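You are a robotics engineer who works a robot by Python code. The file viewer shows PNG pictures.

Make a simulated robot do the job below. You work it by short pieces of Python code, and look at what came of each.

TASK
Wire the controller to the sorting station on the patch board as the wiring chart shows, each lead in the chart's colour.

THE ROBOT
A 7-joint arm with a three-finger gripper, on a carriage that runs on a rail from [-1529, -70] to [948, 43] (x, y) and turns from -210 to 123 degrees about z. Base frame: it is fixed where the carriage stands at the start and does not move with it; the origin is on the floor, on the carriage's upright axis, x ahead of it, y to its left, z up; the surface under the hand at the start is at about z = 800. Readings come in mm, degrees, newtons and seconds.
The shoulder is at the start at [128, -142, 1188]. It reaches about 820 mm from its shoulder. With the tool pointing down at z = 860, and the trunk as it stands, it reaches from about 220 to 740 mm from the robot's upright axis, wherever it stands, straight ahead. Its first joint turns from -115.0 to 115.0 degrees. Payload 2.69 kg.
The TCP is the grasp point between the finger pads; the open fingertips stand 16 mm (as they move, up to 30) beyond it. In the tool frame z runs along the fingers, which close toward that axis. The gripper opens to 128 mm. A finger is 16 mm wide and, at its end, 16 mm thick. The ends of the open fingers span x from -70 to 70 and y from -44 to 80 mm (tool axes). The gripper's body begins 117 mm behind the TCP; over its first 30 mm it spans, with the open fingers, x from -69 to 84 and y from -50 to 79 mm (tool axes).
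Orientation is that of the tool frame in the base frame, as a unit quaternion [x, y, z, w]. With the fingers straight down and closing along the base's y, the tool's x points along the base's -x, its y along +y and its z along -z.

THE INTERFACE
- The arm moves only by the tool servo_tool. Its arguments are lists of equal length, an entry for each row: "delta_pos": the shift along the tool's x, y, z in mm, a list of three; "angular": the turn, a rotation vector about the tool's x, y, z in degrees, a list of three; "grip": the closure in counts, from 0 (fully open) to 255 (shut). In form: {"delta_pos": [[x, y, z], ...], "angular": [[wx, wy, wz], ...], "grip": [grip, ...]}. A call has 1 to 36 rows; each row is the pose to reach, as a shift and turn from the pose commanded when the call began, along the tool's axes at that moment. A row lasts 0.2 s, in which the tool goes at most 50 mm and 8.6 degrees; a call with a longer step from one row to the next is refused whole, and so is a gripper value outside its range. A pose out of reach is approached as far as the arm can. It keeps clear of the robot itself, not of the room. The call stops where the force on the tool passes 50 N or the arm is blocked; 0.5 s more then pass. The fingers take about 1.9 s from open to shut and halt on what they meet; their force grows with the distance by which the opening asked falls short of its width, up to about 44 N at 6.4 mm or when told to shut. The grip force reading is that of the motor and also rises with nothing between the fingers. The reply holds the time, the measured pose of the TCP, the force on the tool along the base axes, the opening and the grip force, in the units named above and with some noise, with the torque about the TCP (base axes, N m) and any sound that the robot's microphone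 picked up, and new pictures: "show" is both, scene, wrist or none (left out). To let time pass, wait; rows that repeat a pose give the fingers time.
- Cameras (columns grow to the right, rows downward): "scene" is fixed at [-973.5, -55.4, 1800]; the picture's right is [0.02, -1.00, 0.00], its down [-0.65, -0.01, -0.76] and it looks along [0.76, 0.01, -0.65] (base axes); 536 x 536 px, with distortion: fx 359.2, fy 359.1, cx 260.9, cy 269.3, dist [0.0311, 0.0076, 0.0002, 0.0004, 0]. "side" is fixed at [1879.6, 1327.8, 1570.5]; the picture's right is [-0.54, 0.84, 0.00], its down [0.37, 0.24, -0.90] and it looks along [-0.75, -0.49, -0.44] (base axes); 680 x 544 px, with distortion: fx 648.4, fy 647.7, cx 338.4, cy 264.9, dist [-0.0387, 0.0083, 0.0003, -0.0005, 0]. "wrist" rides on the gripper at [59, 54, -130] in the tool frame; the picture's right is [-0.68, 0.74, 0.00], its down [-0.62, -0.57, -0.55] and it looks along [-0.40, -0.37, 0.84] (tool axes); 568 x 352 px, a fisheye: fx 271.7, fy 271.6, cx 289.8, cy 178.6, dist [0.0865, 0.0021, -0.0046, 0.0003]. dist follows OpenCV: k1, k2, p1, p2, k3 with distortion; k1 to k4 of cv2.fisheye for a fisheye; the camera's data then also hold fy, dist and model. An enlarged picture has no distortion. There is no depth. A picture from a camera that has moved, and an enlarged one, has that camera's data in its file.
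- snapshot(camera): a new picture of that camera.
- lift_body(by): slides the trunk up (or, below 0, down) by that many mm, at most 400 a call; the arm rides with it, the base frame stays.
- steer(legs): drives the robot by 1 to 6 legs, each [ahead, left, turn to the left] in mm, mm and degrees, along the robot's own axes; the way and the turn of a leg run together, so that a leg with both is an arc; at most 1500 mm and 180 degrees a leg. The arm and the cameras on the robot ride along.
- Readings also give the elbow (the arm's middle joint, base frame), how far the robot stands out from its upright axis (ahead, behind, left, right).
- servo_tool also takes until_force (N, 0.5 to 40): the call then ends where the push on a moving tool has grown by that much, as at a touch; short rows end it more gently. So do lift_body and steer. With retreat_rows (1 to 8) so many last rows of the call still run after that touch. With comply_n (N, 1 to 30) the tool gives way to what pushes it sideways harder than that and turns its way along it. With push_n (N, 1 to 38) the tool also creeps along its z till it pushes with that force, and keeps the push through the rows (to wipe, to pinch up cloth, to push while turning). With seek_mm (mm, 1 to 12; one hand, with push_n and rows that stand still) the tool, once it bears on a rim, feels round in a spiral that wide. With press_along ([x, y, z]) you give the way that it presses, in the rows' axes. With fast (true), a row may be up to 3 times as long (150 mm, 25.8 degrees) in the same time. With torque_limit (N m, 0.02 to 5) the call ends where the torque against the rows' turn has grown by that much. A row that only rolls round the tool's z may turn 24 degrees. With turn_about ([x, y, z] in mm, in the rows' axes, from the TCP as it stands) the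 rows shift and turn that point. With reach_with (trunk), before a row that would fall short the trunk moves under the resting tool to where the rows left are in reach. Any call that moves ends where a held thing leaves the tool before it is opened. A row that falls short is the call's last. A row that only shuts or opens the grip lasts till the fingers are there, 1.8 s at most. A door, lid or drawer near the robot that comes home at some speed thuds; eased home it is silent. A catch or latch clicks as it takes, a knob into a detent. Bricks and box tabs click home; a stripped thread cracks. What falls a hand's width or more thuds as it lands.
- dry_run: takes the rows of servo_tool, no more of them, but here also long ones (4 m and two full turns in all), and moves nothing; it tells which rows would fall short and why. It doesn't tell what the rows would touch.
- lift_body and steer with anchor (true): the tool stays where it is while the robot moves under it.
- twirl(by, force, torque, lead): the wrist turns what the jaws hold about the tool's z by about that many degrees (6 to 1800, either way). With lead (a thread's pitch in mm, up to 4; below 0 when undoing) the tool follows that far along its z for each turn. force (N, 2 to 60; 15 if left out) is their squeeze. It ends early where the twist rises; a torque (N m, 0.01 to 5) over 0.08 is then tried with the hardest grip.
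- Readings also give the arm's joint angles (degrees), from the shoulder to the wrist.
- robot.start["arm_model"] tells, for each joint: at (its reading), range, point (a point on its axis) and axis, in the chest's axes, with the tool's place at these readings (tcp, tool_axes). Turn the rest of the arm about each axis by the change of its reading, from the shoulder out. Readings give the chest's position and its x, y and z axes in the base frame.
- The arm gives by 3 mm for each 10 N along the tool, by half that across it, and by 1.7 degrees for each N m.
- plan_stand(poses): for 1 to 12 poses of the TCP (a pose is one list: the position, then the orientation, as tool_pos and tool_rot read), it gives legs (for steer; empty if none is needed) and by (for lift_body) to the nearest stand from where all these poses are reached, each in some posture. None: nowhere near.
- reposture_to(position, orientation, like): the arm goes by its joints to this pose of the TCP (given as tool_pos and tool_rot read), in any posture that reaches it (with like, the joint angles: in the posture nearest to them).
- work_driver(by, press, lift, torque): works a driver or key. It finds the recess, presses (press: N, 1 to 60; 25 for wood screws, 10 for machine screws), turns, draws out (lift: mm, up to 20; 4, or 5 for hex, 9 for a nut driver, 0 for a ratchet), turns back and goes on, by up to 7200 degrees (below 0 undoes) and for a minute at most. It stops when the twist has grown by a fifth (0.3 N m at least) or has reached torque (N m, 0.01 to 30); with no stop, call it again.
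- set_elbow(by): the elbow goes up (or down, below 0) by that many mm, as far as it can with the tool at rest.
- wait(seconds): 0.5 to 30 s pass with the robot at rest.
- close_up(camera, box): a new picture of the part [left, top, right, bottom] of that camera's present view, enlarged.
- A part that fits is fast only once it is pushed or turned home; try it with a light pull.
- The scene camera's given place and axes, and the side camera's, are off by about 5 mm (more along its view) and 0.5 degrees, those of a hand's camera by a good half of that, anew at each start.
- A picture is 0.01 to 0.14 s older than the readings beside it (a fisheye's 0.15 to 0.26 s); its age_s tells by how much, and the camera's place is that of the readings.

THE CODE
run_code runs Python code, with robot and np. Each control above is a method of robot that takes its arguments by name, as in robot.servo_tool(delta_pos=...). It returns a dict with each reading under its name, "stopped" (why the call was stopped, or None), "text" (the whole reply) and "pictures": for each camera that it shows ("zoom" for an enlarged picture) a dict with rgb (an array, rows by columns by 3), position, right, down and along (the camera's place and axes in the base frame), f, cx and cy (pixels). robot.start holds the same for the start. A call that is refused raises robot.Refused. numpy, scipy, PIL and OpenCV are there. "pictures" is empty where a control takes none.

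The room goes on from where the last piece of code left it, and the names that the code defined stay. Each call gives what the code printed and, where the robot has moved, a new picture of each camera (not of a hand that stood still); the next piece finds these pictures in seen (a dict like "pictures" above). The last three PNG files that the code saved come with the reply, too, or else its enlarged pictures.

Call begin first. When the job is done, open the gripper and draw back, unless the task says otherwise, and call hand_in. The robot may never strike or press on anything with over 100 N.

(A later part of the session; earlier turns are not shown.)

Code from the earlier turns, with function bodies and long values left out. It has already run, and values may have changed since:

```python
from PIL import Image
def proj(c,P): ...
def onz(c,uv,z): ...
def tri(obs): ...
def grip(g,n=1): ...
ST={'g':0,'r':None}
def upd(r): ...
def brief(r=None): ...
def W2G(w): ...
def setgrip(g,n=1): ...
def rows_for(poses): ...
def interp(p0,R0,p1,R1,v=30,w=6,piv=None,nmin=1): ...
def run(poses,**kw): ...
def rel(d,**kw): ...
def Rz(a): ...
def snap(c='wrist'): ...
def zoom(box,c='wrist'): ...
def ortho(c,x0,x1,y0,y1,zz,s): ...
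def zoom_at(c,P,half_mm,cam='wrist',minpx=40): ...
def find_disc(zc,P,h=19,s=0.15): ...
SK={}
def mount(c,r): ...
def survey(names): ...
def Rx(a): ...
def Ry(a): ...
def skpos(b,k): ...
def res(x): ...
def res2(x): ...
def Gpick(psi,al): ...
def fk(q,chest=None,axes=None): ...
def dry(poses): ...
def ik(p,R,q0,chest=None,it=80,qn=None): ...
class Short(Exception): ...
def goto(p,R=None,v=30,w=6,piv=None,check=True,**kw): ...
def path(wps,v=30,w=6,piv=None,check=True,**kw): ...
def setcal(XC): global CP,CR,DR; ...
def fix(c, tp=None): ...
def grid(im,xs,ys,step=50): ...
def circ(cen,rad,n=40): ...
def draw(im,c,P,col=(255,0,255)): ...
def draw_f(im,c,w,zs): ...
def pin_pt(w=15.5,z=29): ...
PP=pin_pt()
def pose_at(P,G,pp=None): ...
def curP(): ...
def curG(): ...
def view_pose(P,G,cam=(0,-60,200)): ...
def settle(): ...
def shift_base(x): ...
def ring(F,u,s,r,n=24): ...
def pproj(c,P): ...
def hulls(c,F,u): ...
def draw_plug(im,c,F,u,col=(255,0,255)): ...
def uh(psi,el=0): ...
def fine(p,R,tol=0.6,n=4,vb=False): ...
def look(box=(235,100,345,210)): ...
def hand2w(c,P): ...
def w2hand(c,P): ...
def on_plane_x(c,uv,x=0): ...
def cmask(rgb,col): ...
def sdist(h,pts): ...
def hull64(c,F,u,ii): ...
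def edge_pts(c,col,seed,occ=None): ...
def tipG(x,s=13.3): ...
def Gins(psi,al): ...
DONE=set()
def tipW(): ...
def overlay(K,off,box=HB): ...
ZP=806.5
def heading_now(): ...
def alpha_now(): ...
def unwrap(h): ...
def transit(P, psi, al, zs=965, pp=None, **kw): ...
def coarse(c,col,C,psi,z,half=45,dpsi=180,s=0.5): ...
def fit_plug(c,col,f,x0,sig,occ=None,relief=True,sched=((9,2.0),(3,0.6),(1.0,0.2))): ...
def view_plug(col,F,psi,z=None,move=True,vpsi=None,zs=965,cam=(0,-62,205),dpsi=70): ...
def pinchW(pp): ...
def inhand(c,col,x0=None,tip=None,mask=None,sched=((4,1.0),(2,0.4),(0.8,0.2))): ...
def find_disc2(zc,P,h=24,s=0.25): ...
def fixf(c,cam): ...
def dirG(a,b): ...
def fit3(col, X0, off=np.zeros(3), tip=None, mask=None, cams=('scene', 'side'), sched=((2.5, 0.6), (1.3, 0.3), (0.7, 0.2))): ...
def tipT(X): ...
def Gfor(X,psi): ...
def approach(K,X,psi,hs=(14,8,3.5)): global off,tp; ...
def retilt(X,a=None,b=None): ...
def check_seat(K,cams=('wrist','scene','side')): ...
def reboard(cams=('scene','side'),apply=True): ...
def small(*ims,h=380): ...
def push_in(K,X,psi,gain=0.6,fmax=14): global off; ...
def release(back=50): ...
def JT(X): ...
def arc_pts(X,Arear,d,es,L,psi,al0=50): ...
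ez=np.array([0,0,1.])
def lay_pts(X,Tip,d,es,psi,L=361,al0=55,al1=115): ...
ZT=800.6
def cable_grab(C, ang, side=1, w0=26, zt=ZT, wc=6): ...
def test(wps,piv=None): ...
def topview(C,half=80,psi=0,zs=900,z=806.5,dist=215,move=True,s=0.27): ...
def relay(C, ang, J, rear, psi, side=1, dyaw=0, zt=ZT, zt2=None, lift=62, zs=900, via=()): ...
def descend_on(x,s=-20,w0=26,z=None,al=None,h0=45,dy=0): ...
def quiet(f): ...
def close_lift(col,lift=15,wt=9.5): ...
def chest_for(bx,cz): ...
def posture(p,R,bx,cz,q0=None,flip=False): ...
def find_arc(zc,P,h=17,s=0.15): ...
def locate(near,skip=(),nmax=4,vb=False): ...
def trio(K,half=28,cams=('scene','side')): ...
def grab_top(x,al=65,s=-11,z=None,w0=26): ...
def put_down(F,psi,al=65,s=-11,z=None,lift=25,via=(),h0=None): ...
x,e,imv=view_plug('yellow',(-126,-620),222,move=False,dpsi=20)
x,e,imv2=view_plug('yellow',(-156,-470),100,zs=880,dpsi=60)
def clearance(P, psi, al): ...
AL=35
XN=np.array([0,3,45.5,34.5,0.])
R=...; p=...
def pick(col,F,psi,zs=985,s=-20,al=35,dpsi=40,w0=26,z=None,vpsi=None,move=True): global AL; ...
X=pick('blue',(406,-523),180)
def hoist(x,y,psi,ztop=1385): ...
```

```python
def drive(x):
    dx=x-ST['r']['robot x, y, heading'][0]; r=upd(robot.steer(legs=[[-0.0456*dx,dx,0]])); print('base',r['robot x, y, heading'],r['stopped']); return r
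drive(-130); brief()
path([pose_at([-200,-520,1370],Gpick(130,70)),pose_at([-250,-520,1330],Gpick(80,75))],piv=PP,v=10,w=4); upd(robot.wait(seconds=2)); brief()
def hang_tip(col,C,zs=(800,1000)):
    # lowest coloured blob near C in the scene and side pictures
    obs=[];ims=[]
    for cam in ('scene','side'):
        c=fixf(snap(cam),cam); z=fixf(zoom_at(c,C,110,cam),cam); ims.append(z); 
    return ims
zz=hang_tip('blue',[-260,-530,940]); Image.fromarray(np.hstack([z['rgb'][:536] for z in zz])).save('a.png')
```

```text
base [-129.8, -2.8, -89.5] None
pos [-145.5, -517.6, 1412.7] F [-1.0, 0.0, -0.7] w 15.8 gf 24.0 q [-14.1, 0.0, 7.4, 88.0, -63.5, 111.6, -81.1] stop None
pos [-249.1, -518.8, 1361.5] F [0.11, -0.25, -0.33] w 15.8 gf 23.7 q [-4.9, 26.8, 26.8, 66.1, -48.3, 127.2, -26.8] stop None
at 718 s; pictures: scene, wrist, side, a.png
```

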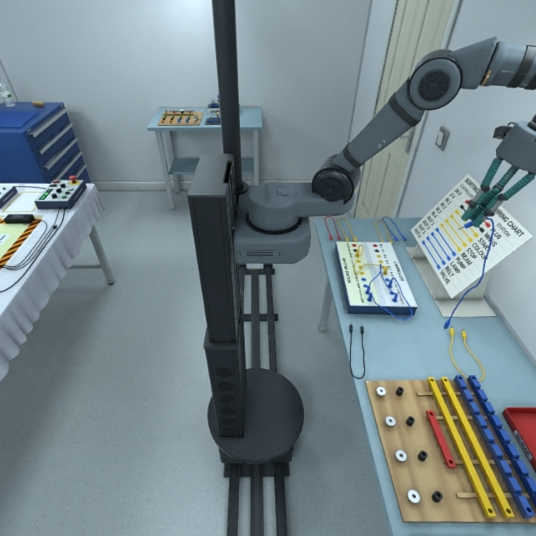

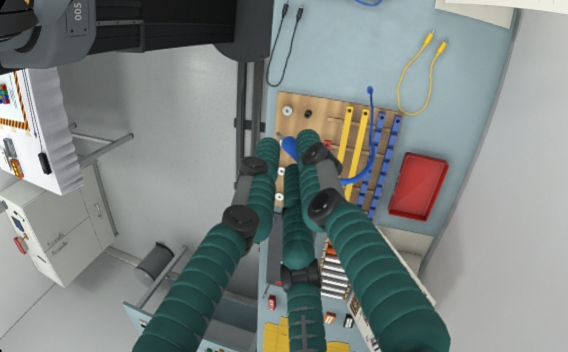

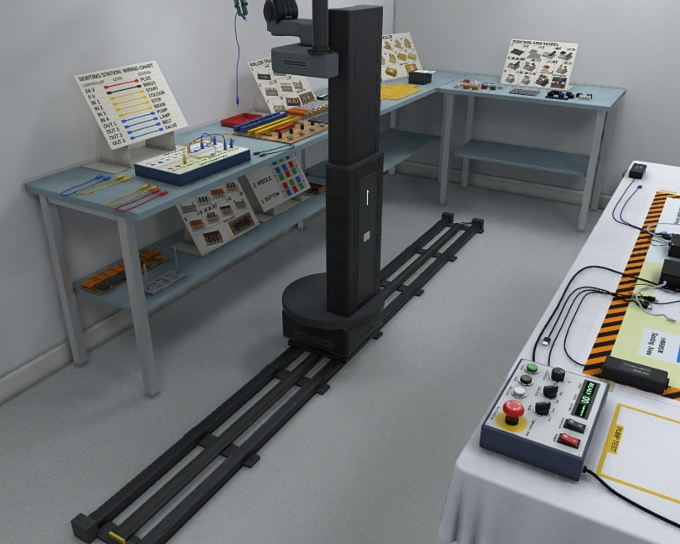

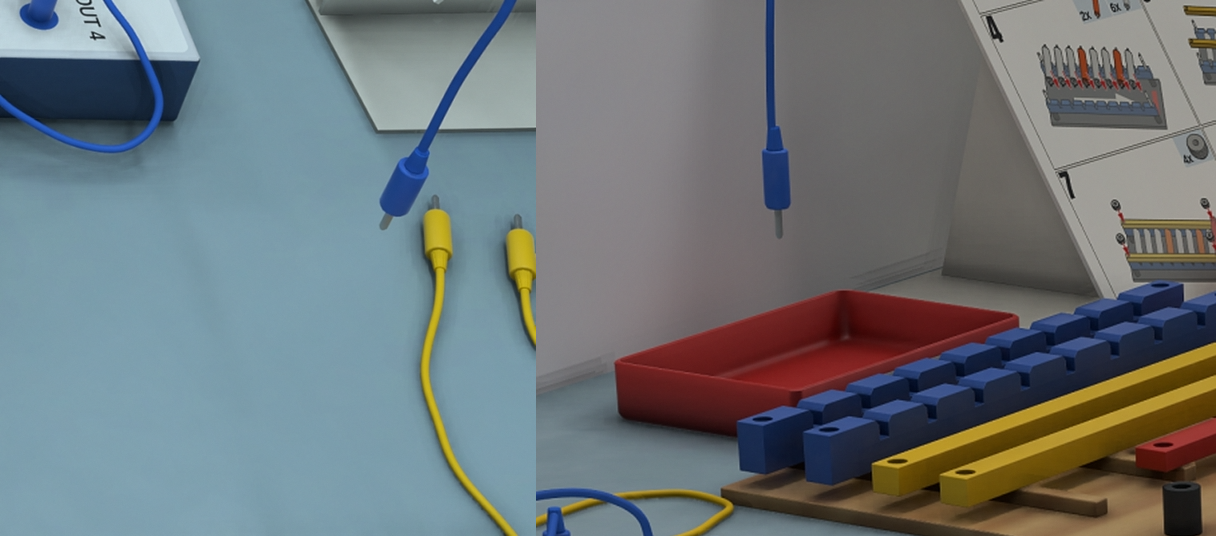

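```python
T,e=tri([(zz[0],(383,228)),(zz[1],(243,237))]); J0=ST['p']+ST['R'].apply(JT(X)); print(T,e,J0-T)
def lay_path(X,Tip,d,es,psi,hang,al0,al1=112,L1=318):
    out=[]; hxy=np.array([hang[0],hang[1],0]); L0=hang[2]-49
    for e in es:
        e2=np.interp(e,[66,90],[0,90]); a,b=np.radians([e,e2]); L=np.interp(e,[55,88],[L1,L0-2])
        J=np.array([Tip[0],Tip[1],ZT+6*np.cos(b)])+49*(np.cos(b)*uh(d)+np.sin(b)*ez)+L*(np.cos(a)*uh(d)+np.sin(a)*ez)+hxy*np.interp(e,[40,90],[0,1])
        out.append(pose_at(J,Gpick(psi,np.interp(e,[25,75],[al1,al0])),JT(X)))
    return out
hang=J0-T; Tip=np.array([-268,-535,ZT]); d=20; PSI=80
rel([Tip[0]-T[0],Tip[1]-T[1],0],v=8); upd(robot.lift_body(by=-(T[2]-ZT-12))); upd(robot.wait(seconds=1.5))
path(lay_path(X,Tip,d,[90,85,80,75,70,65,55],PSI,hang,75),v=8,w=3,piv=PP); settle()
a=zoom([360,290,460,390],'scene')['rgb']
upd(robot.lift_body(by=1125-ST['r']['chest position'][2],anchor=True)); shift_base(150)
path(lay_path(X,Tip,d,[45,35],PSI,hang,75),v=10,w=3,piv=PP); shift_base(450); brief()
K='PUMP'; tp=tipT(X)
path([pose_at(SK[K]+[0,10,70],Gfor(X,PSI),tp),pose_at(SK[K]+[0,0,24],Gfor(X,PSI),tp)],v=10,w=3,piv=PP); settle(); brief()
b=zoom([335,245,465,375],'scene')['rgb']
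off,n=locate(K,vb=True); X2,im=fit3('blue',X,off,cams=('scene',)); Image.fromarray(small(a,b,im,h=420)).save('a.png')
```

```text
[-248.36 -577.03  952.86] [0.3, 0.3] [ -3.07  45.3  388.67]
base [136.5, 9.8, -89.6] None
base [455.2, 20.2, -89.3] None
pos [32.8, -411.5, 1000.4] F [0.9, -0.2, -0.9] w 15.8 gf 23.9 q [15.0, 53.8, 31.1, 87.6, -1.8, 63.6, -53.9] stop None
pos [54.9, -401.8, 925.8] F [-0.54, -0.43, -0.19] w 15.8 gf 23.8 q [4.4, 79.2, 38.5, 107.5, 48.1, 46.0, -104.6] stop None
loc [('PUMP', 1, np.float64(9.56)), ('BELT', 1, np.float64(9.56)), ('STOP', 0.6, np.float64(9.58)), ('OUT3', 1.0, np.float64(9.56))] [ 1.38 -0.91  0.01] res 0.06
fit3 [-0.48  3.06 44.46 36.59  1.  ] [128, 32] [0.23, 0.15]
at 755 s; pictures: scene, wrist, side, a.png
```

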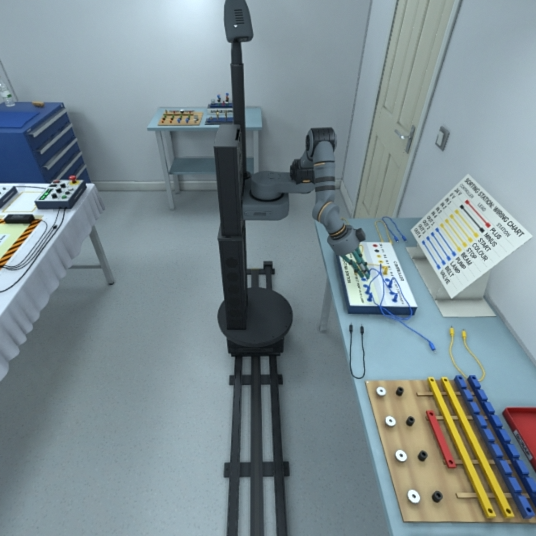

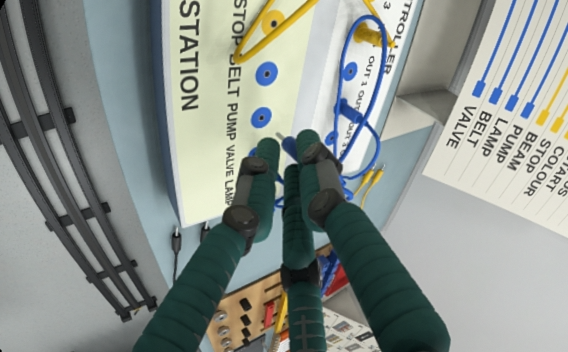

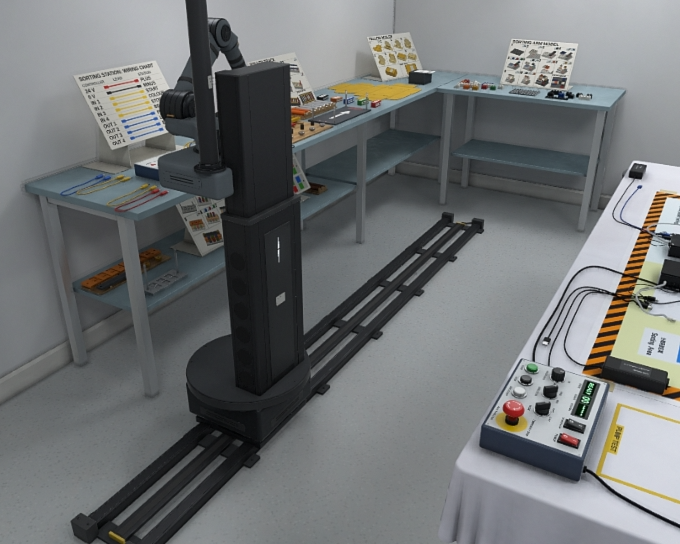

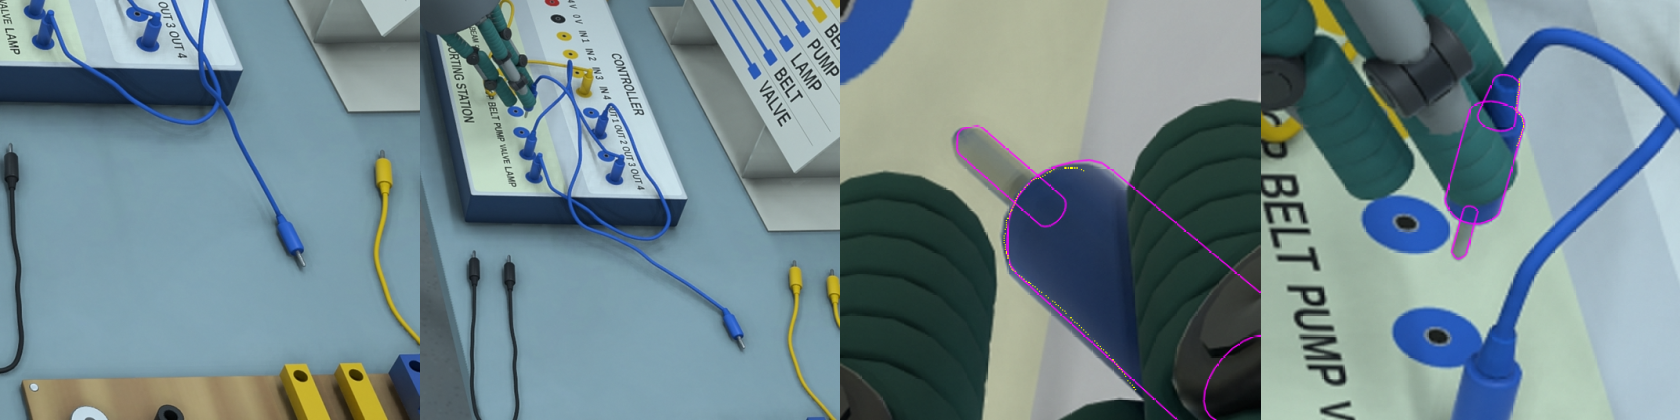

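```python
def insert(K,X,psi,hs=(14,8,3),cams=('scene',),back=55):
    approach(K,X,psi,hs=hs); im1=trio(K,cams=cams)
    ok=push_in(K,X,psi,fmax=15); print('inserted',ok); im2=trio(K,cams=cams); ims=[im1,im2]
    if ok:
        release(back); DONE.add(K); ims.append(check_seat(K,cams=('wrist',)))
    Image.fromarray(small(*ims,h=300)).save('a.png'); return ok
X=(2*X+X2)/3
ok=insert(K,X,PSI)
```

```text
h 14 [ 0.19 -0.21 14.95] 4 [-0.09, -0.25, 0.15]
h 8 [0.42 0.7  7.75] 4 [-0.19, 0.14, 0.03]
h 3 [-0.6  -0.29  3.7 ] 4 [0.16, -0.35, -0.05]
entry [-0.5  -0.38 -1.66] [0.77, -0.75, 3.17]
inserted False
at 763 s; pictures: scene, wrist, side, a.png
```

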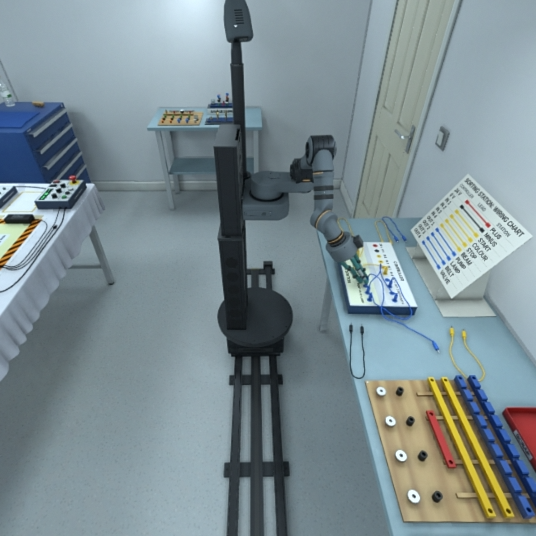

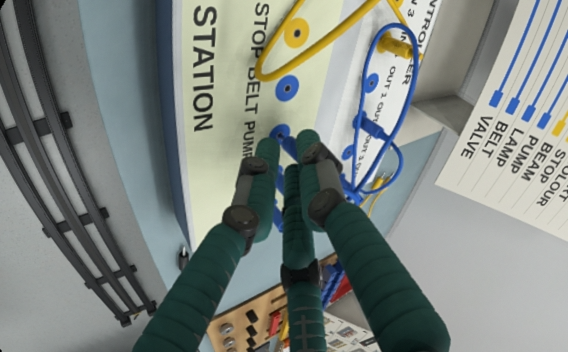

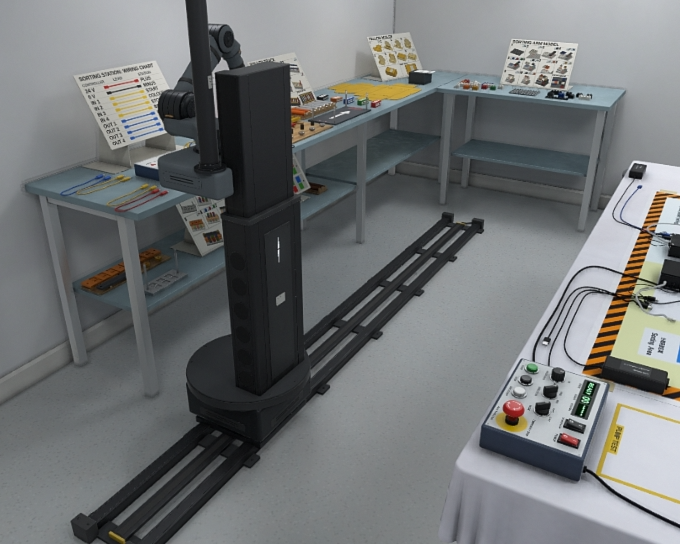

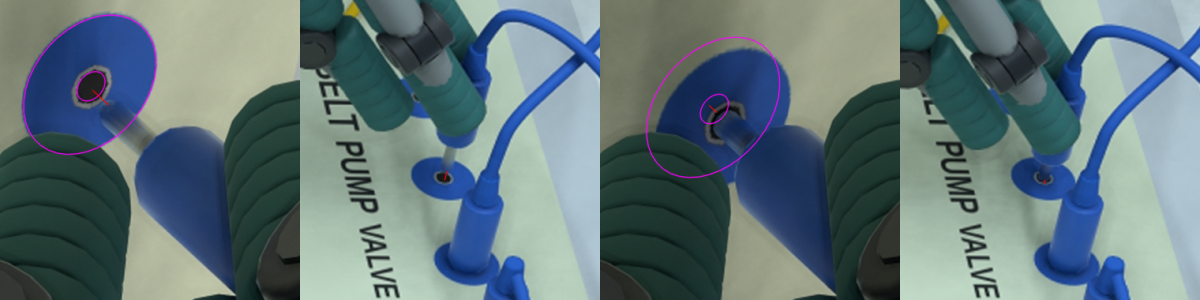

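```python
def relocate(K):
    global off
    o,n=locate(K,skip=[K])
    if n>=1: off=o
    return tipW()-SK[K]-off,n
def push_in(K,X,psi,gain=0.6,fmax=15):
    e=tipW()-SK[K]-off
    if e[2]>-2.5:
        quiet(lambda:goto(ST['p']+[-e[0]*gain,-e[1]*gain,-e[2]-5],v=0.8,until_force=5)); settle(); e,n=relocate(K)
    print('entry',e,ST['r']['mean force'])
    if e[2]>-2.2: return False
    for i in range(2):
        r=quiet(lambda:rel([0,0,-e[2]-21.5],v=1.0,until_force=max(4,fmax-max(0,ST['r']['mean force'][2])))); settle(); e,n=relocate(K)
        print('push',e,n,'stopped',bool(r['stopped']),ST['r']['mean force'],ST['r']['grip_width'])
        if e[2]<-13.0 or ST['r']['grip_width']<13: break
    return e[2]<-12.5
def finish(K,X,psi,cams=('scene',),back=55,ims=None):
    ims=[] if ims is None else ims
    ok=push_in(K,X,psi); print('inserted',ok); ims.append(trio(K,cams=cams))
    if ok:
        release(back); DONE.add(K); ims.append(check_seat(K,cams=('wrist',)))
    Image.fromarray(small(*ims,h=300)).save('a.png'); return ok
def insert(K,X,psi,hs=(14,8,3),cams=('scene',),back=55):
    approach(K,X,psi,hs=hs); return finish(K,X,psi,cams,back,[trio(K,cams=cams)])
print(relocate(K)); ok=finish(K,X,PSI)
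```

```text
(array([-0.14, -0.58, -4.14]), 4)
entry [-0.14 -0.58 -4.14] [0.77, -0.75, 3.17]
push [ -0.44  -0.29 -14.23] 4 stopped True [-0.13, -1.4, 2.29] 15.8
inserted True
at 772 s; pictures: scene, wrist, side, a.png
```

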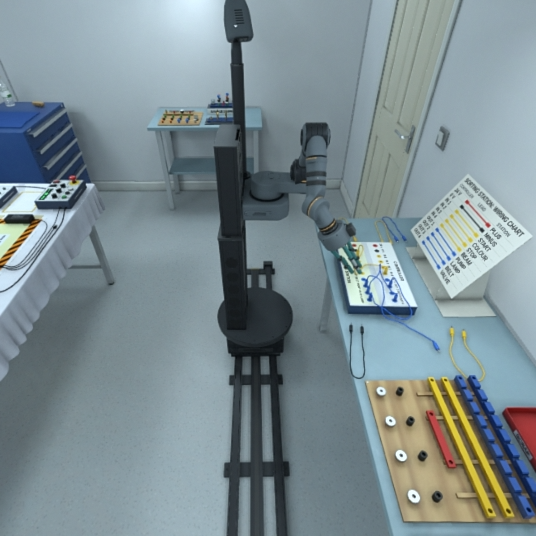

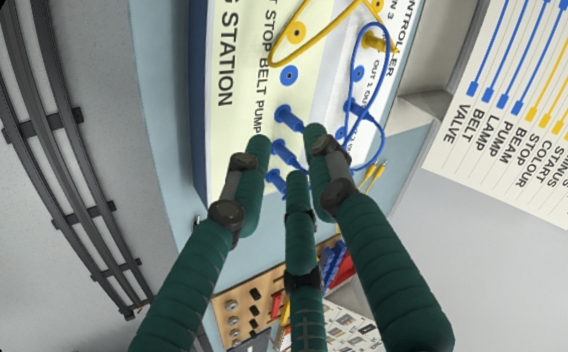

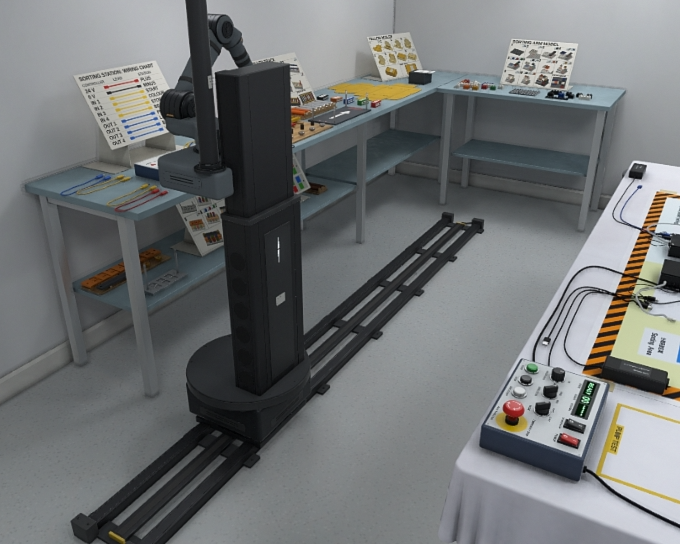

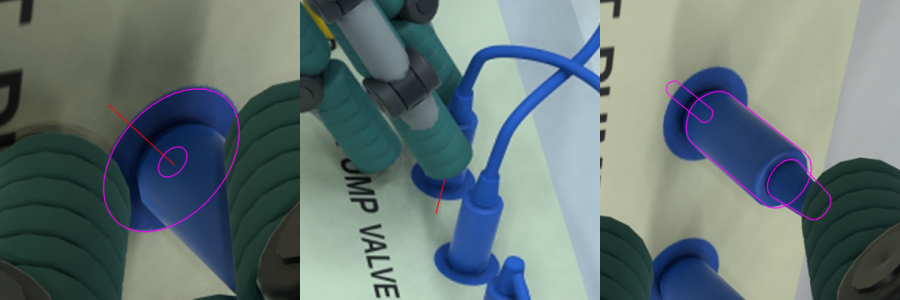

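```python
def scene_find(col,C,half=110,z=None,cam='scene'):
    z=ZP if z is None else z; c=fixf(snap(cam),cam); zc=fixf(zoom_at(c,[C[0],C[1],z],half*1.3,cam),cam)
    x,sc=coarse(zc,col,C,180,z,half=half,s=0.8); print('scene find',x,round(sc)); return x
transit([-60,-470,990],110,88,zs=990); shift_base(150)
x=scene_find('blue',(-205,-610),half=60)
transit([-120,-520,990],150,85,zs=990); shift_base(-220)
x,e,imv=view_plug('blue',x[:2],x[2],zs=960,dpsi=30); Image.fromarray(imv).save('a.png'); brief()
for al in (35,38,41): print(al,clearance(np.array([x[0],x[1],ZP])-20.5*uh(x[2]),x[2],al))
```

```text
Traceback (most recent call last):
  File "code76", line 5, in <module>
    transit([-60,-470,990],110,88,zs=990); shift_base(150)
    ~~~~~~~^^^^^^^^^^^^^^^^^^^^^^^^^^^^^^
  File "code25", line 19, in transit
    return path(wp,v=30,w=6,piv=PP,**kw)
  File "code11", line 27, in path
    if 'short by' in t or 'out of reach' in t: raise Short(t)
                                               ^^^^^^^^^^^^^^
Short: would fall short: row 10, 11 (row 10: the arm is stretched; short by 16.0 mm and 4.0 degrees; the last pose is in reach with the trunk moved by 100.0 mm; with reach_with the robot looks for a place from which the rows are in reach)
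at 772 s; pictures: scene, wrist, side
```

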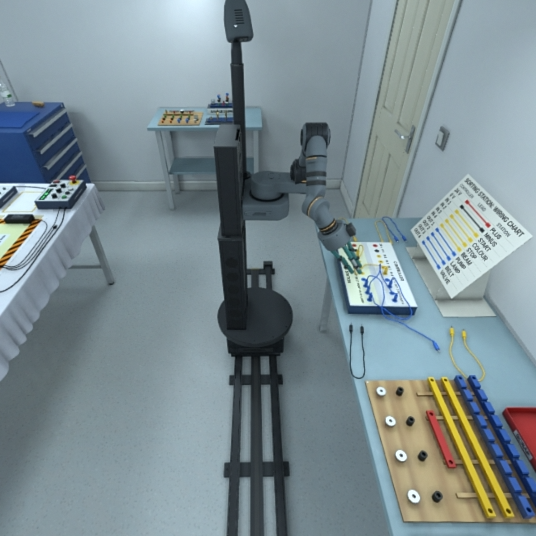

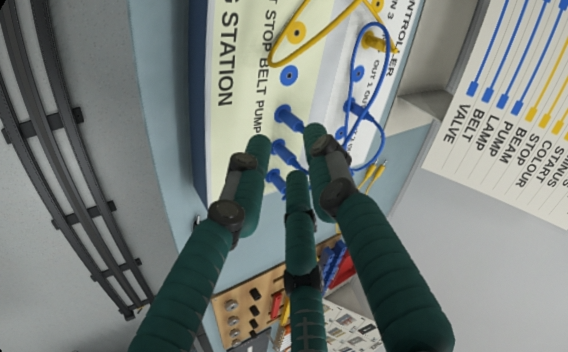

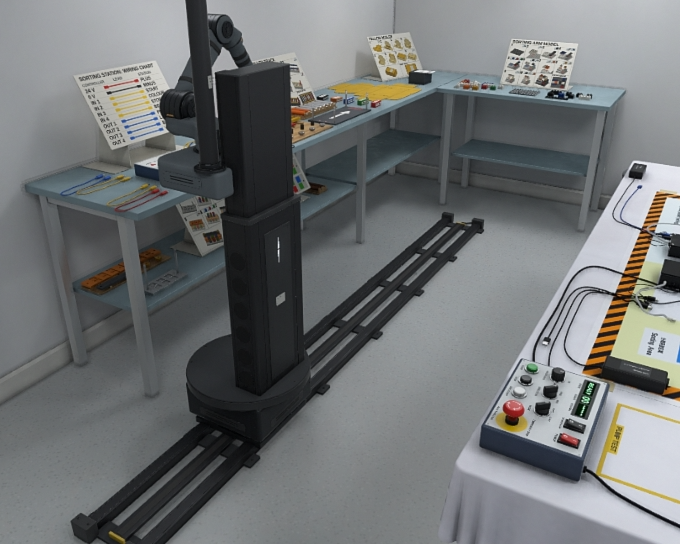

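```python
def park(psi=None,z=1000):
    bx=ST['r']['robot x, y, heading'][0]; P=curP(); psi=float(np.clip(unwrap(heading_now()),40,190)) if psi is None else psi
    transit([np.clip(P[0],bx-330,bx+330),-470,z],psi,85,zs=z)
park(120); drive(-220)
x=scene_find('blue',(-205,-610),half=60)
x,e,imv=view_plug('blue',x[:2],x[2],zs=990,dpsi=30); Image.fromarray(imv).save('a.png'); brief()
for al in (35,38,41): print(al,clearance(np.array([x[0],x[1],ZP])-20.5*uh(x[2]),x[2],al))
```

```text
base [-238.8, -10.0, -89.6] None
scene find [-207.6 -616.4  180. ] 444
plug [-205.57 -618.09  184.57] score 598 err 0.13 214
pos [-173.9, -641.1, 872.8] F [-0.4, -0.27, -0.33] w 26.5 gf 0.0 q [-22.0, 16.5, 48.7, 86.2, -28.3, 55.2, -59.1] stop None
35 {'board': np.float64(6.5), 'plug': (np.float64(31.2), 'OUT4'), 'chart': np.float64(11.0)}
38 {'board': np.float64(14.0), 'plug': (np.float64(34.7), 'OUT4'), 'chart': np.float64(14.1)}
41 {'board': np.float64(21.3), 'plug': (np.float64(40.1), 'OUT4'), 'chart': np.float64(16.9)}
at 784 s; pictures: scene, wrist, side, a.png
```

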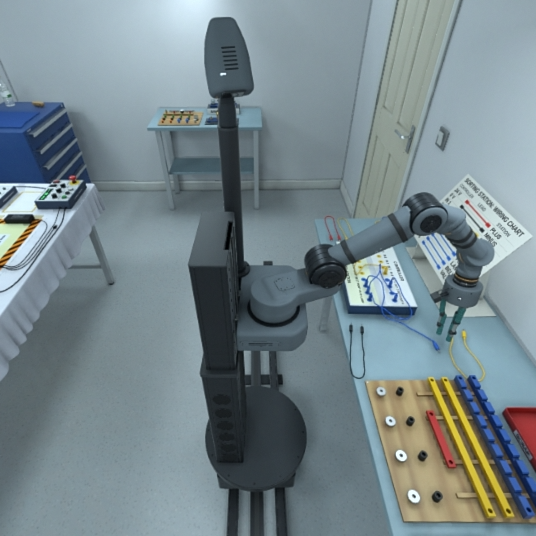

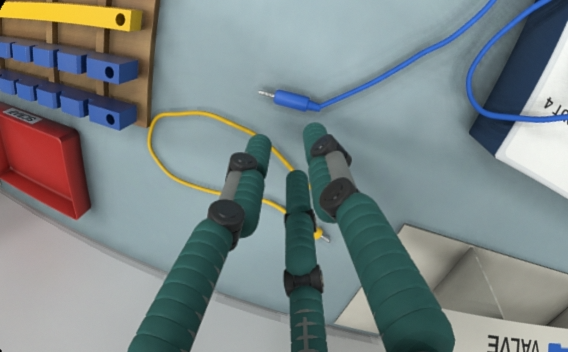

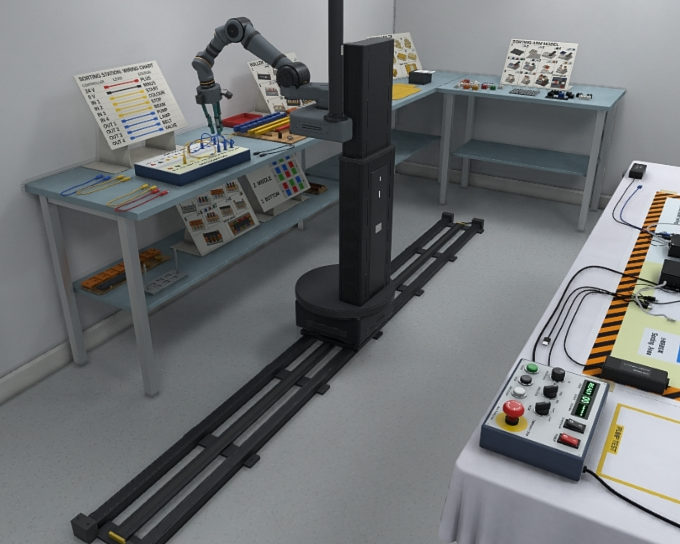

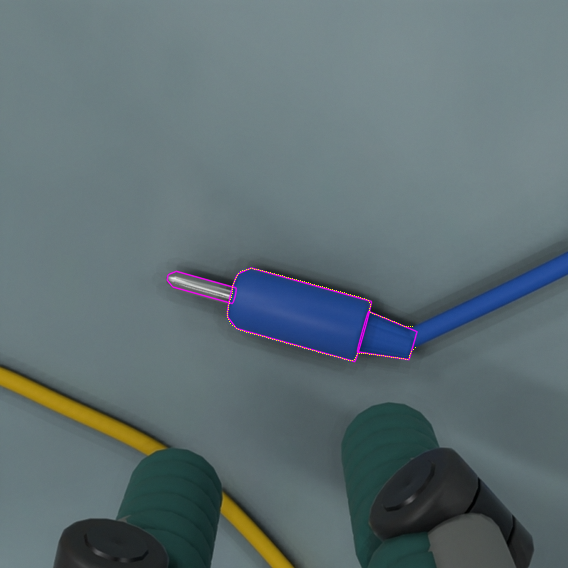

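```python
descend_on(x,s=-20.5,al=37); im0=look()['rgb']; AL=37
X,im=close_lift('blue'); AL=35; Image.fromarray(small(im0,im)).save('a.png'); brief()
K='OUT1'; PSI=250; tp=tipT(X); P=curP()
wp=[pose_at([P[0],P[1]+5,880],Gpick(187,55)),pose_at([-120,-580,975],Gpick(205,80)),pose_at([40,-545,990],Gpick(235,105)),pose_at(SK[K]+[0,-35,70],Gfor(X,PSI),tp),pose_at(SK[K]+[0,-30,26],Gfor(X,PSI),tp)]
print(test(wp,PP)); print([clearance(p+R.apply(PP),h,a) for (p,R),h,a in zip(wp,(187,205,235,250,250),(55,80,105,126,126))])
```

```text
touch along,side,z [-0.12  0.33  0.37]
preload 5.29 w 16.0 15.6 gf 27.4 F [-0.3, -0.14, 2.89]
inhand [ 3.42 44.98 37.54] 0.07 pinch s 20.3 offset -1.49 w 15.6
pos [-169.8, -615.6, 843.3] F [-0.22, 0.14, 0.02] w 15.6 gf 27.1 q [-33.9, 8.2, 71.2, 74.6, -76.0, 83.7, -27.8] stop None
('would fall short: row 15, 16, 17, 18 (row 15: the arm is stretched; short by 4.0 mm and 2.0 degrees; no clear posture reaches the last pose from here; it does with the tool turned by [-11.0, -7.0, -8.', [-15.0, -7.0, 82.0, 12.0, -32.0, 147.0, -162.0])
[{'board': np.float64(152.4), 'plug': (np.float64(114.1), 'OUT4'), 'chart': np.float64(74.0)}, {'board': np.float64(262.4), 'plug': (np.float64(132.2), 'OUT4'), 'chart': np.float64(151.7)}, {'board': np.float64(131.4), 'plug': (np.float64(108.1), 'OUT2'), 'chart': np.float64(138.2)}, {'board': np.float64(82.0), 'plug': (np.float64(71.3), 'OUT2'), 'chart': np.float64(61.7)}, {'board': np.float64(38.0), 'plug': (np.float64(31.0), 'OUT2'), 'chart': np.float64(44.1)}]
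at 803 s; pictures: scene, wrist, side, a.png
```

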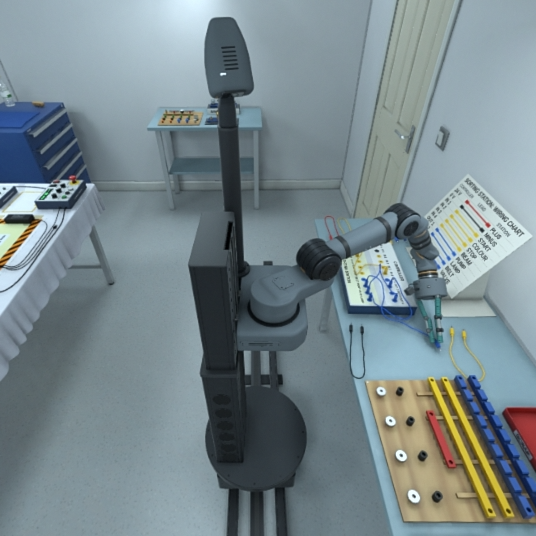

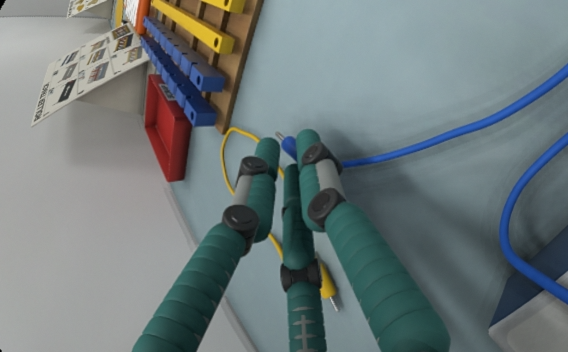

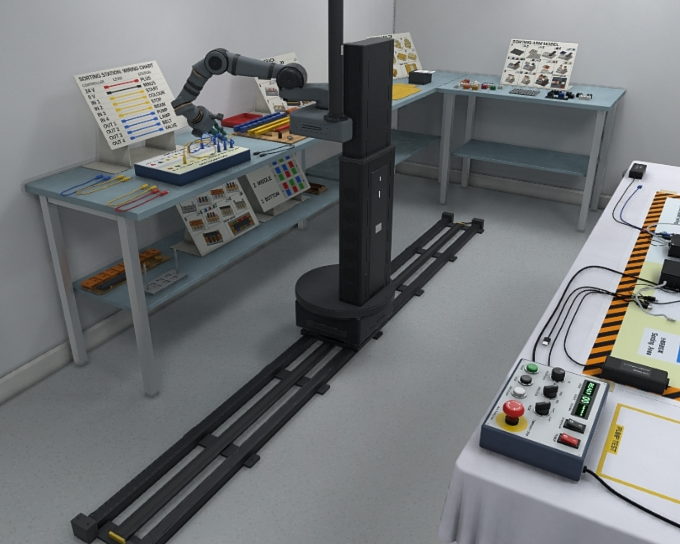

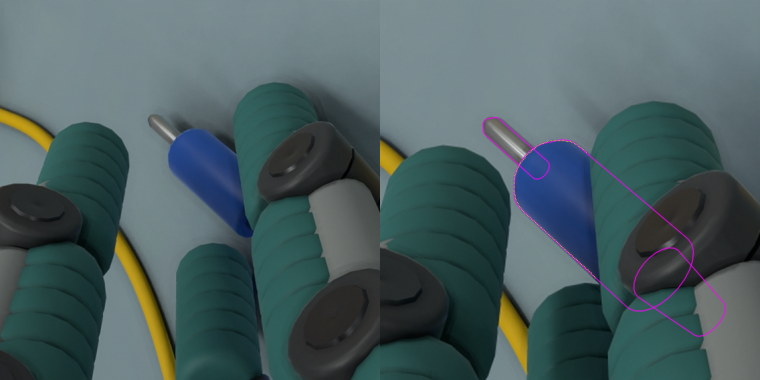

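```python
PSI=240
path([pose_at([P[0],P[1]+5,880],Gpick(187,55)),pose_at([-110,-510,975],Gpick(200,80))],v=12,w=4,piv=PP); shift_base(-140)
wp=[pose_at([50,-490,990],Gpick(225,105)),pose_at(SK[K]+[0,-10,80],Gfor(X,PSI),tp),pose_at(SK[K]+[0,-8,40],Gfor(X,PSI),tp),pose_at(SK[K]+[0,0,24],Gfor(X,PSI),tp)]
print(test(wp,PP)); path(wp,v=10,w=4,piv=PP); settle(); brief()
off,n=locate(K,vb=True); AL=37; X2,im=fit3('blue',X,off); AL=35; Image.fromarray(np.hstack([im,small(zoom([345,245,425,325],'scene')['rgb'])])).save('a.png')
```

```text
base [-133.9, -6.1, -89.5] None
('every row is in reach', [-7.0, -5.0, 57.0, 67.0, -8.0, 103.0, -148.0])
pos [75.4, -534.3, 926.7] F [-0.49, -0.21, -0.24] w 15.6 gf 27.3 q [-6.5, -5.6, 56.7, 68.7, -7.1, 102.0, -148.3] stop None
loc [('OUT1', 1, np.float64(9.6)), ('OUT3', 0.8, np.float64(9.55)), ('OUT2', 0.6, np.float64(9.6)), ('BELT', 1, np.float64(9.56))] [ 0.69 -1.58 -0.26] res 0.07
fit3 [-0.06  3.76 44.23 38.41 -0.63] [78, 60, 33] [0.25, 0.21, 0.35]
at 829 s; pictures: scene, wrist, side, a.png
```

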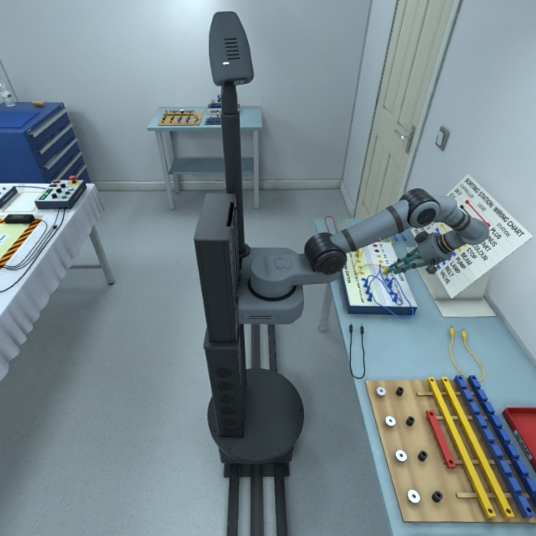

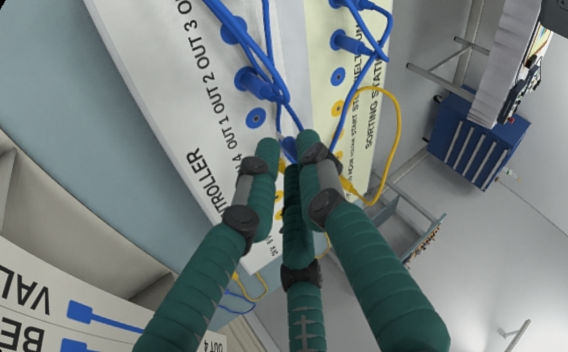

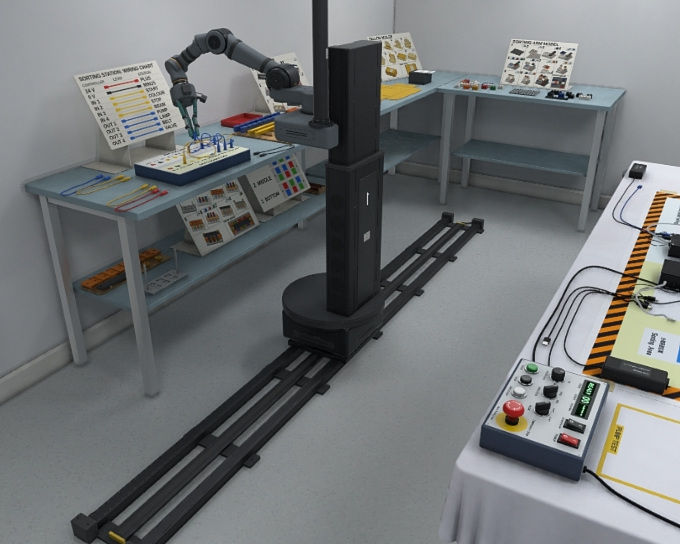

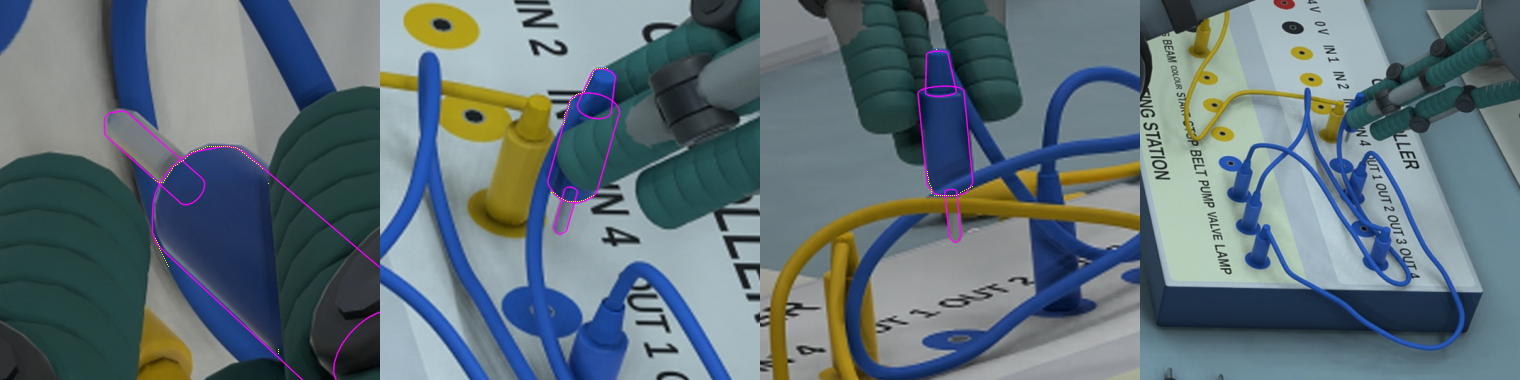

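```python
X=(2*X+X2)/3
ok=insert(K,X,PSI,back=45); brief()
```

```text
h 14 [ 0.13 -0.06 13.16] 4 [-0.13, 0.01, -0.04]
h 8 [-0.71 -0.23  8.16] 4 [-0.59, 0.1, -0.08]
h 3 [-0.53 -0.57  3.28] 4 [0.09, -0.24, -0.14]
entry [ 0.   -0.02 -4.08] [1.12, -1.18, 3.17]
push [  0.47   0.31 -14.38] 4 stopped True [1.58, -0.78, 1.35] 15.6
inserted True
pos [58.5, -560.2, 933.3] F [-0.09, 0.03, 0.17] w 26.5 gf 0.0 q [-4.5, -5.7, 62.3, 54.7, -13.8, 113.8, -152.0] stop None
at 858 s; pictures: scene, wrist, side, a.png
```

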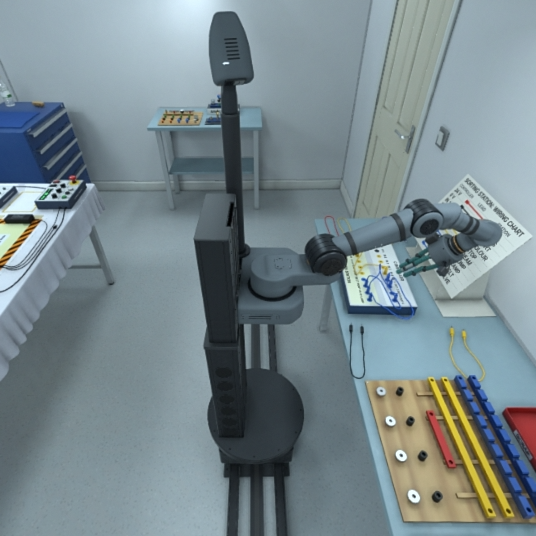

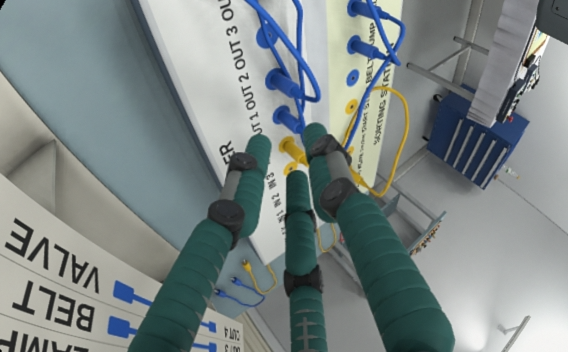

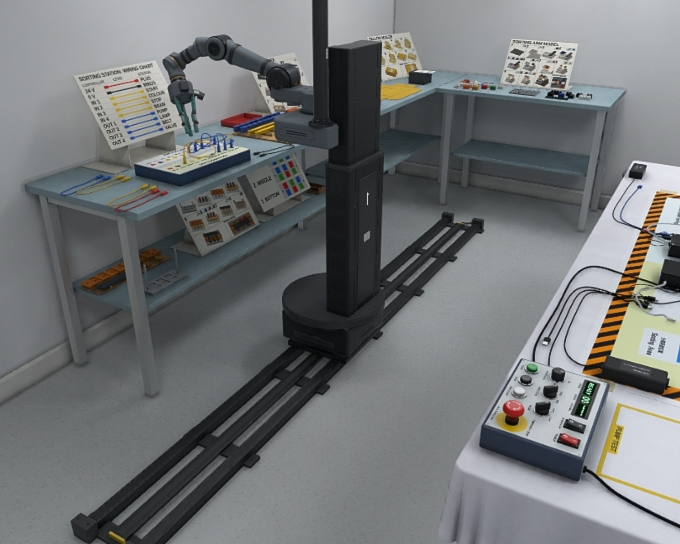

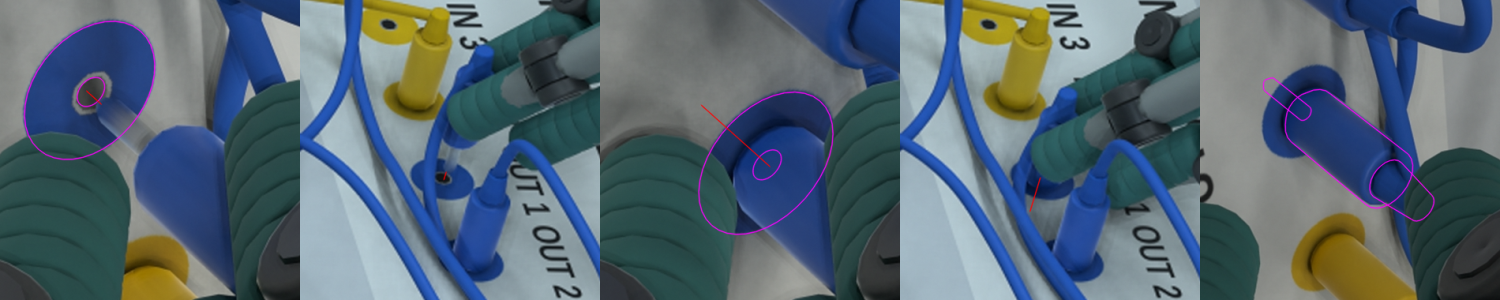

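```python
rel([0,25,30],v=10); park(180); drive(330); transit([450,-560,990],185,82,zs=1000); shift_base(560)
X=pick('blue',(404,-646),185,zs=980)
```

```text
base [314.1, 15.0, -90.0] None
base [566.3, 25.6, -90.6] None
plug [ 408.56 -645.7   186.44] score 592 err 0.14 214
{'board': None, 'plug': (np.float64(266.2), 'BEAM'), 'chart': 999}
touch along,side,z [-0.08 -0.12  0.33]
preload 2.78 w 15.9 15.6 gf 22.6 F [-0.09, -0.22, -0.38]
inhand [ 2.62 45.19 33.83] 0.07 pinch s 20.1 offset -0.96 w 15.6
pos [445.4, -642.0, 845.2] F [-0.27, 0.33, -0.34] w 15.6 gf 23.2 q [-14.2, 4.2, 71.0, 77.6, -88.3, 73.1, -26.3] stop None
at 896 s; pictures: scene, wrist, side, a.png
```

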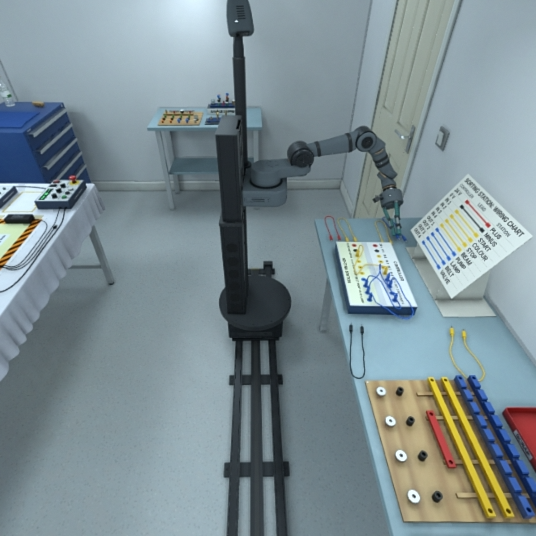

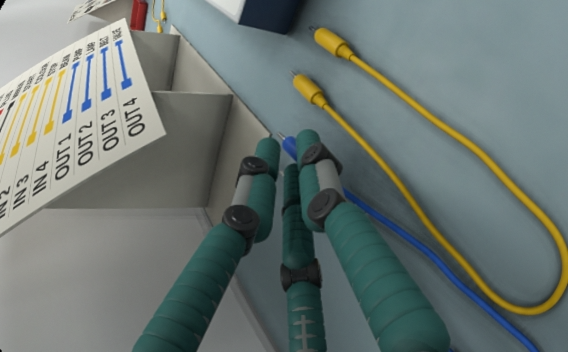

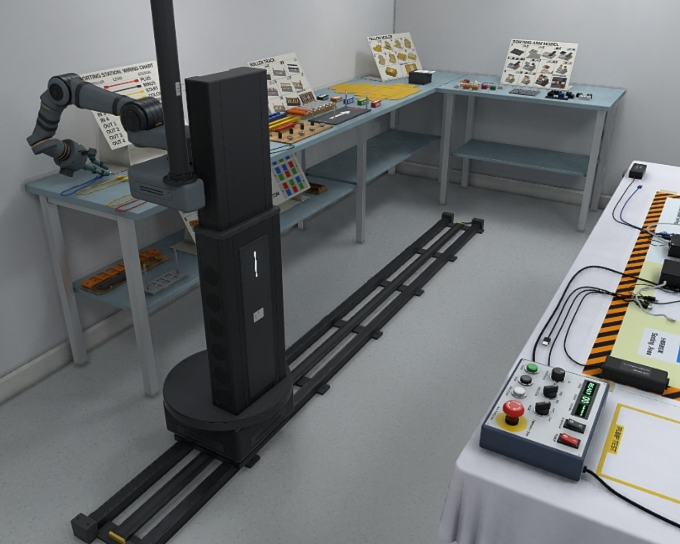

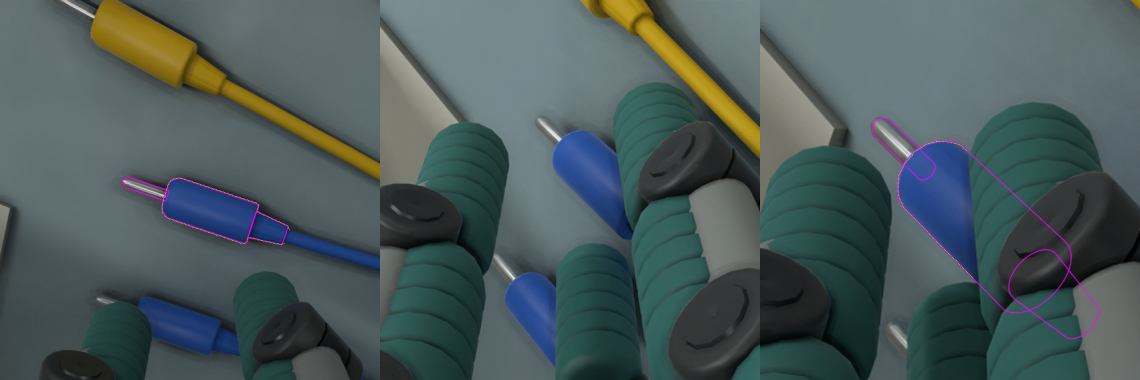

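```python
P=curP()
path([pose_at([P[0]+5,P[1],860],Gpick(185,42)),pose_at([470,-655,930],Gpick(185,50)),pose_at([475,-655,1025],Gpick(185,62))],piv=PP,v=12,w=4)
upd(robot.lift_body(by=ST['r']['trunk travel left (down, up)'][1]-5,until_force=5))
path([pose_at([490,-600,1320],Gpick(183,62)),pose_at([520,-490,1385],Gpick(180,62))],piv=PP,v=8); upd(robot.wait(seconds=1.5)); brief()
a=zoom([300,120,460,280],'scene')['rgb']; Image.fromarray(a).save('a.png')
```

```text
pos [526.7, -487.5, 1414.7] F [0.01, 0.06, -0.62] w 15.6 gf 22.8 q [-14.7, 3.9, 6.8, 88.2, -62.8, 109.3, -83.8] stop None
at 926 s; pictures: scene, wrist, side, a.png
```

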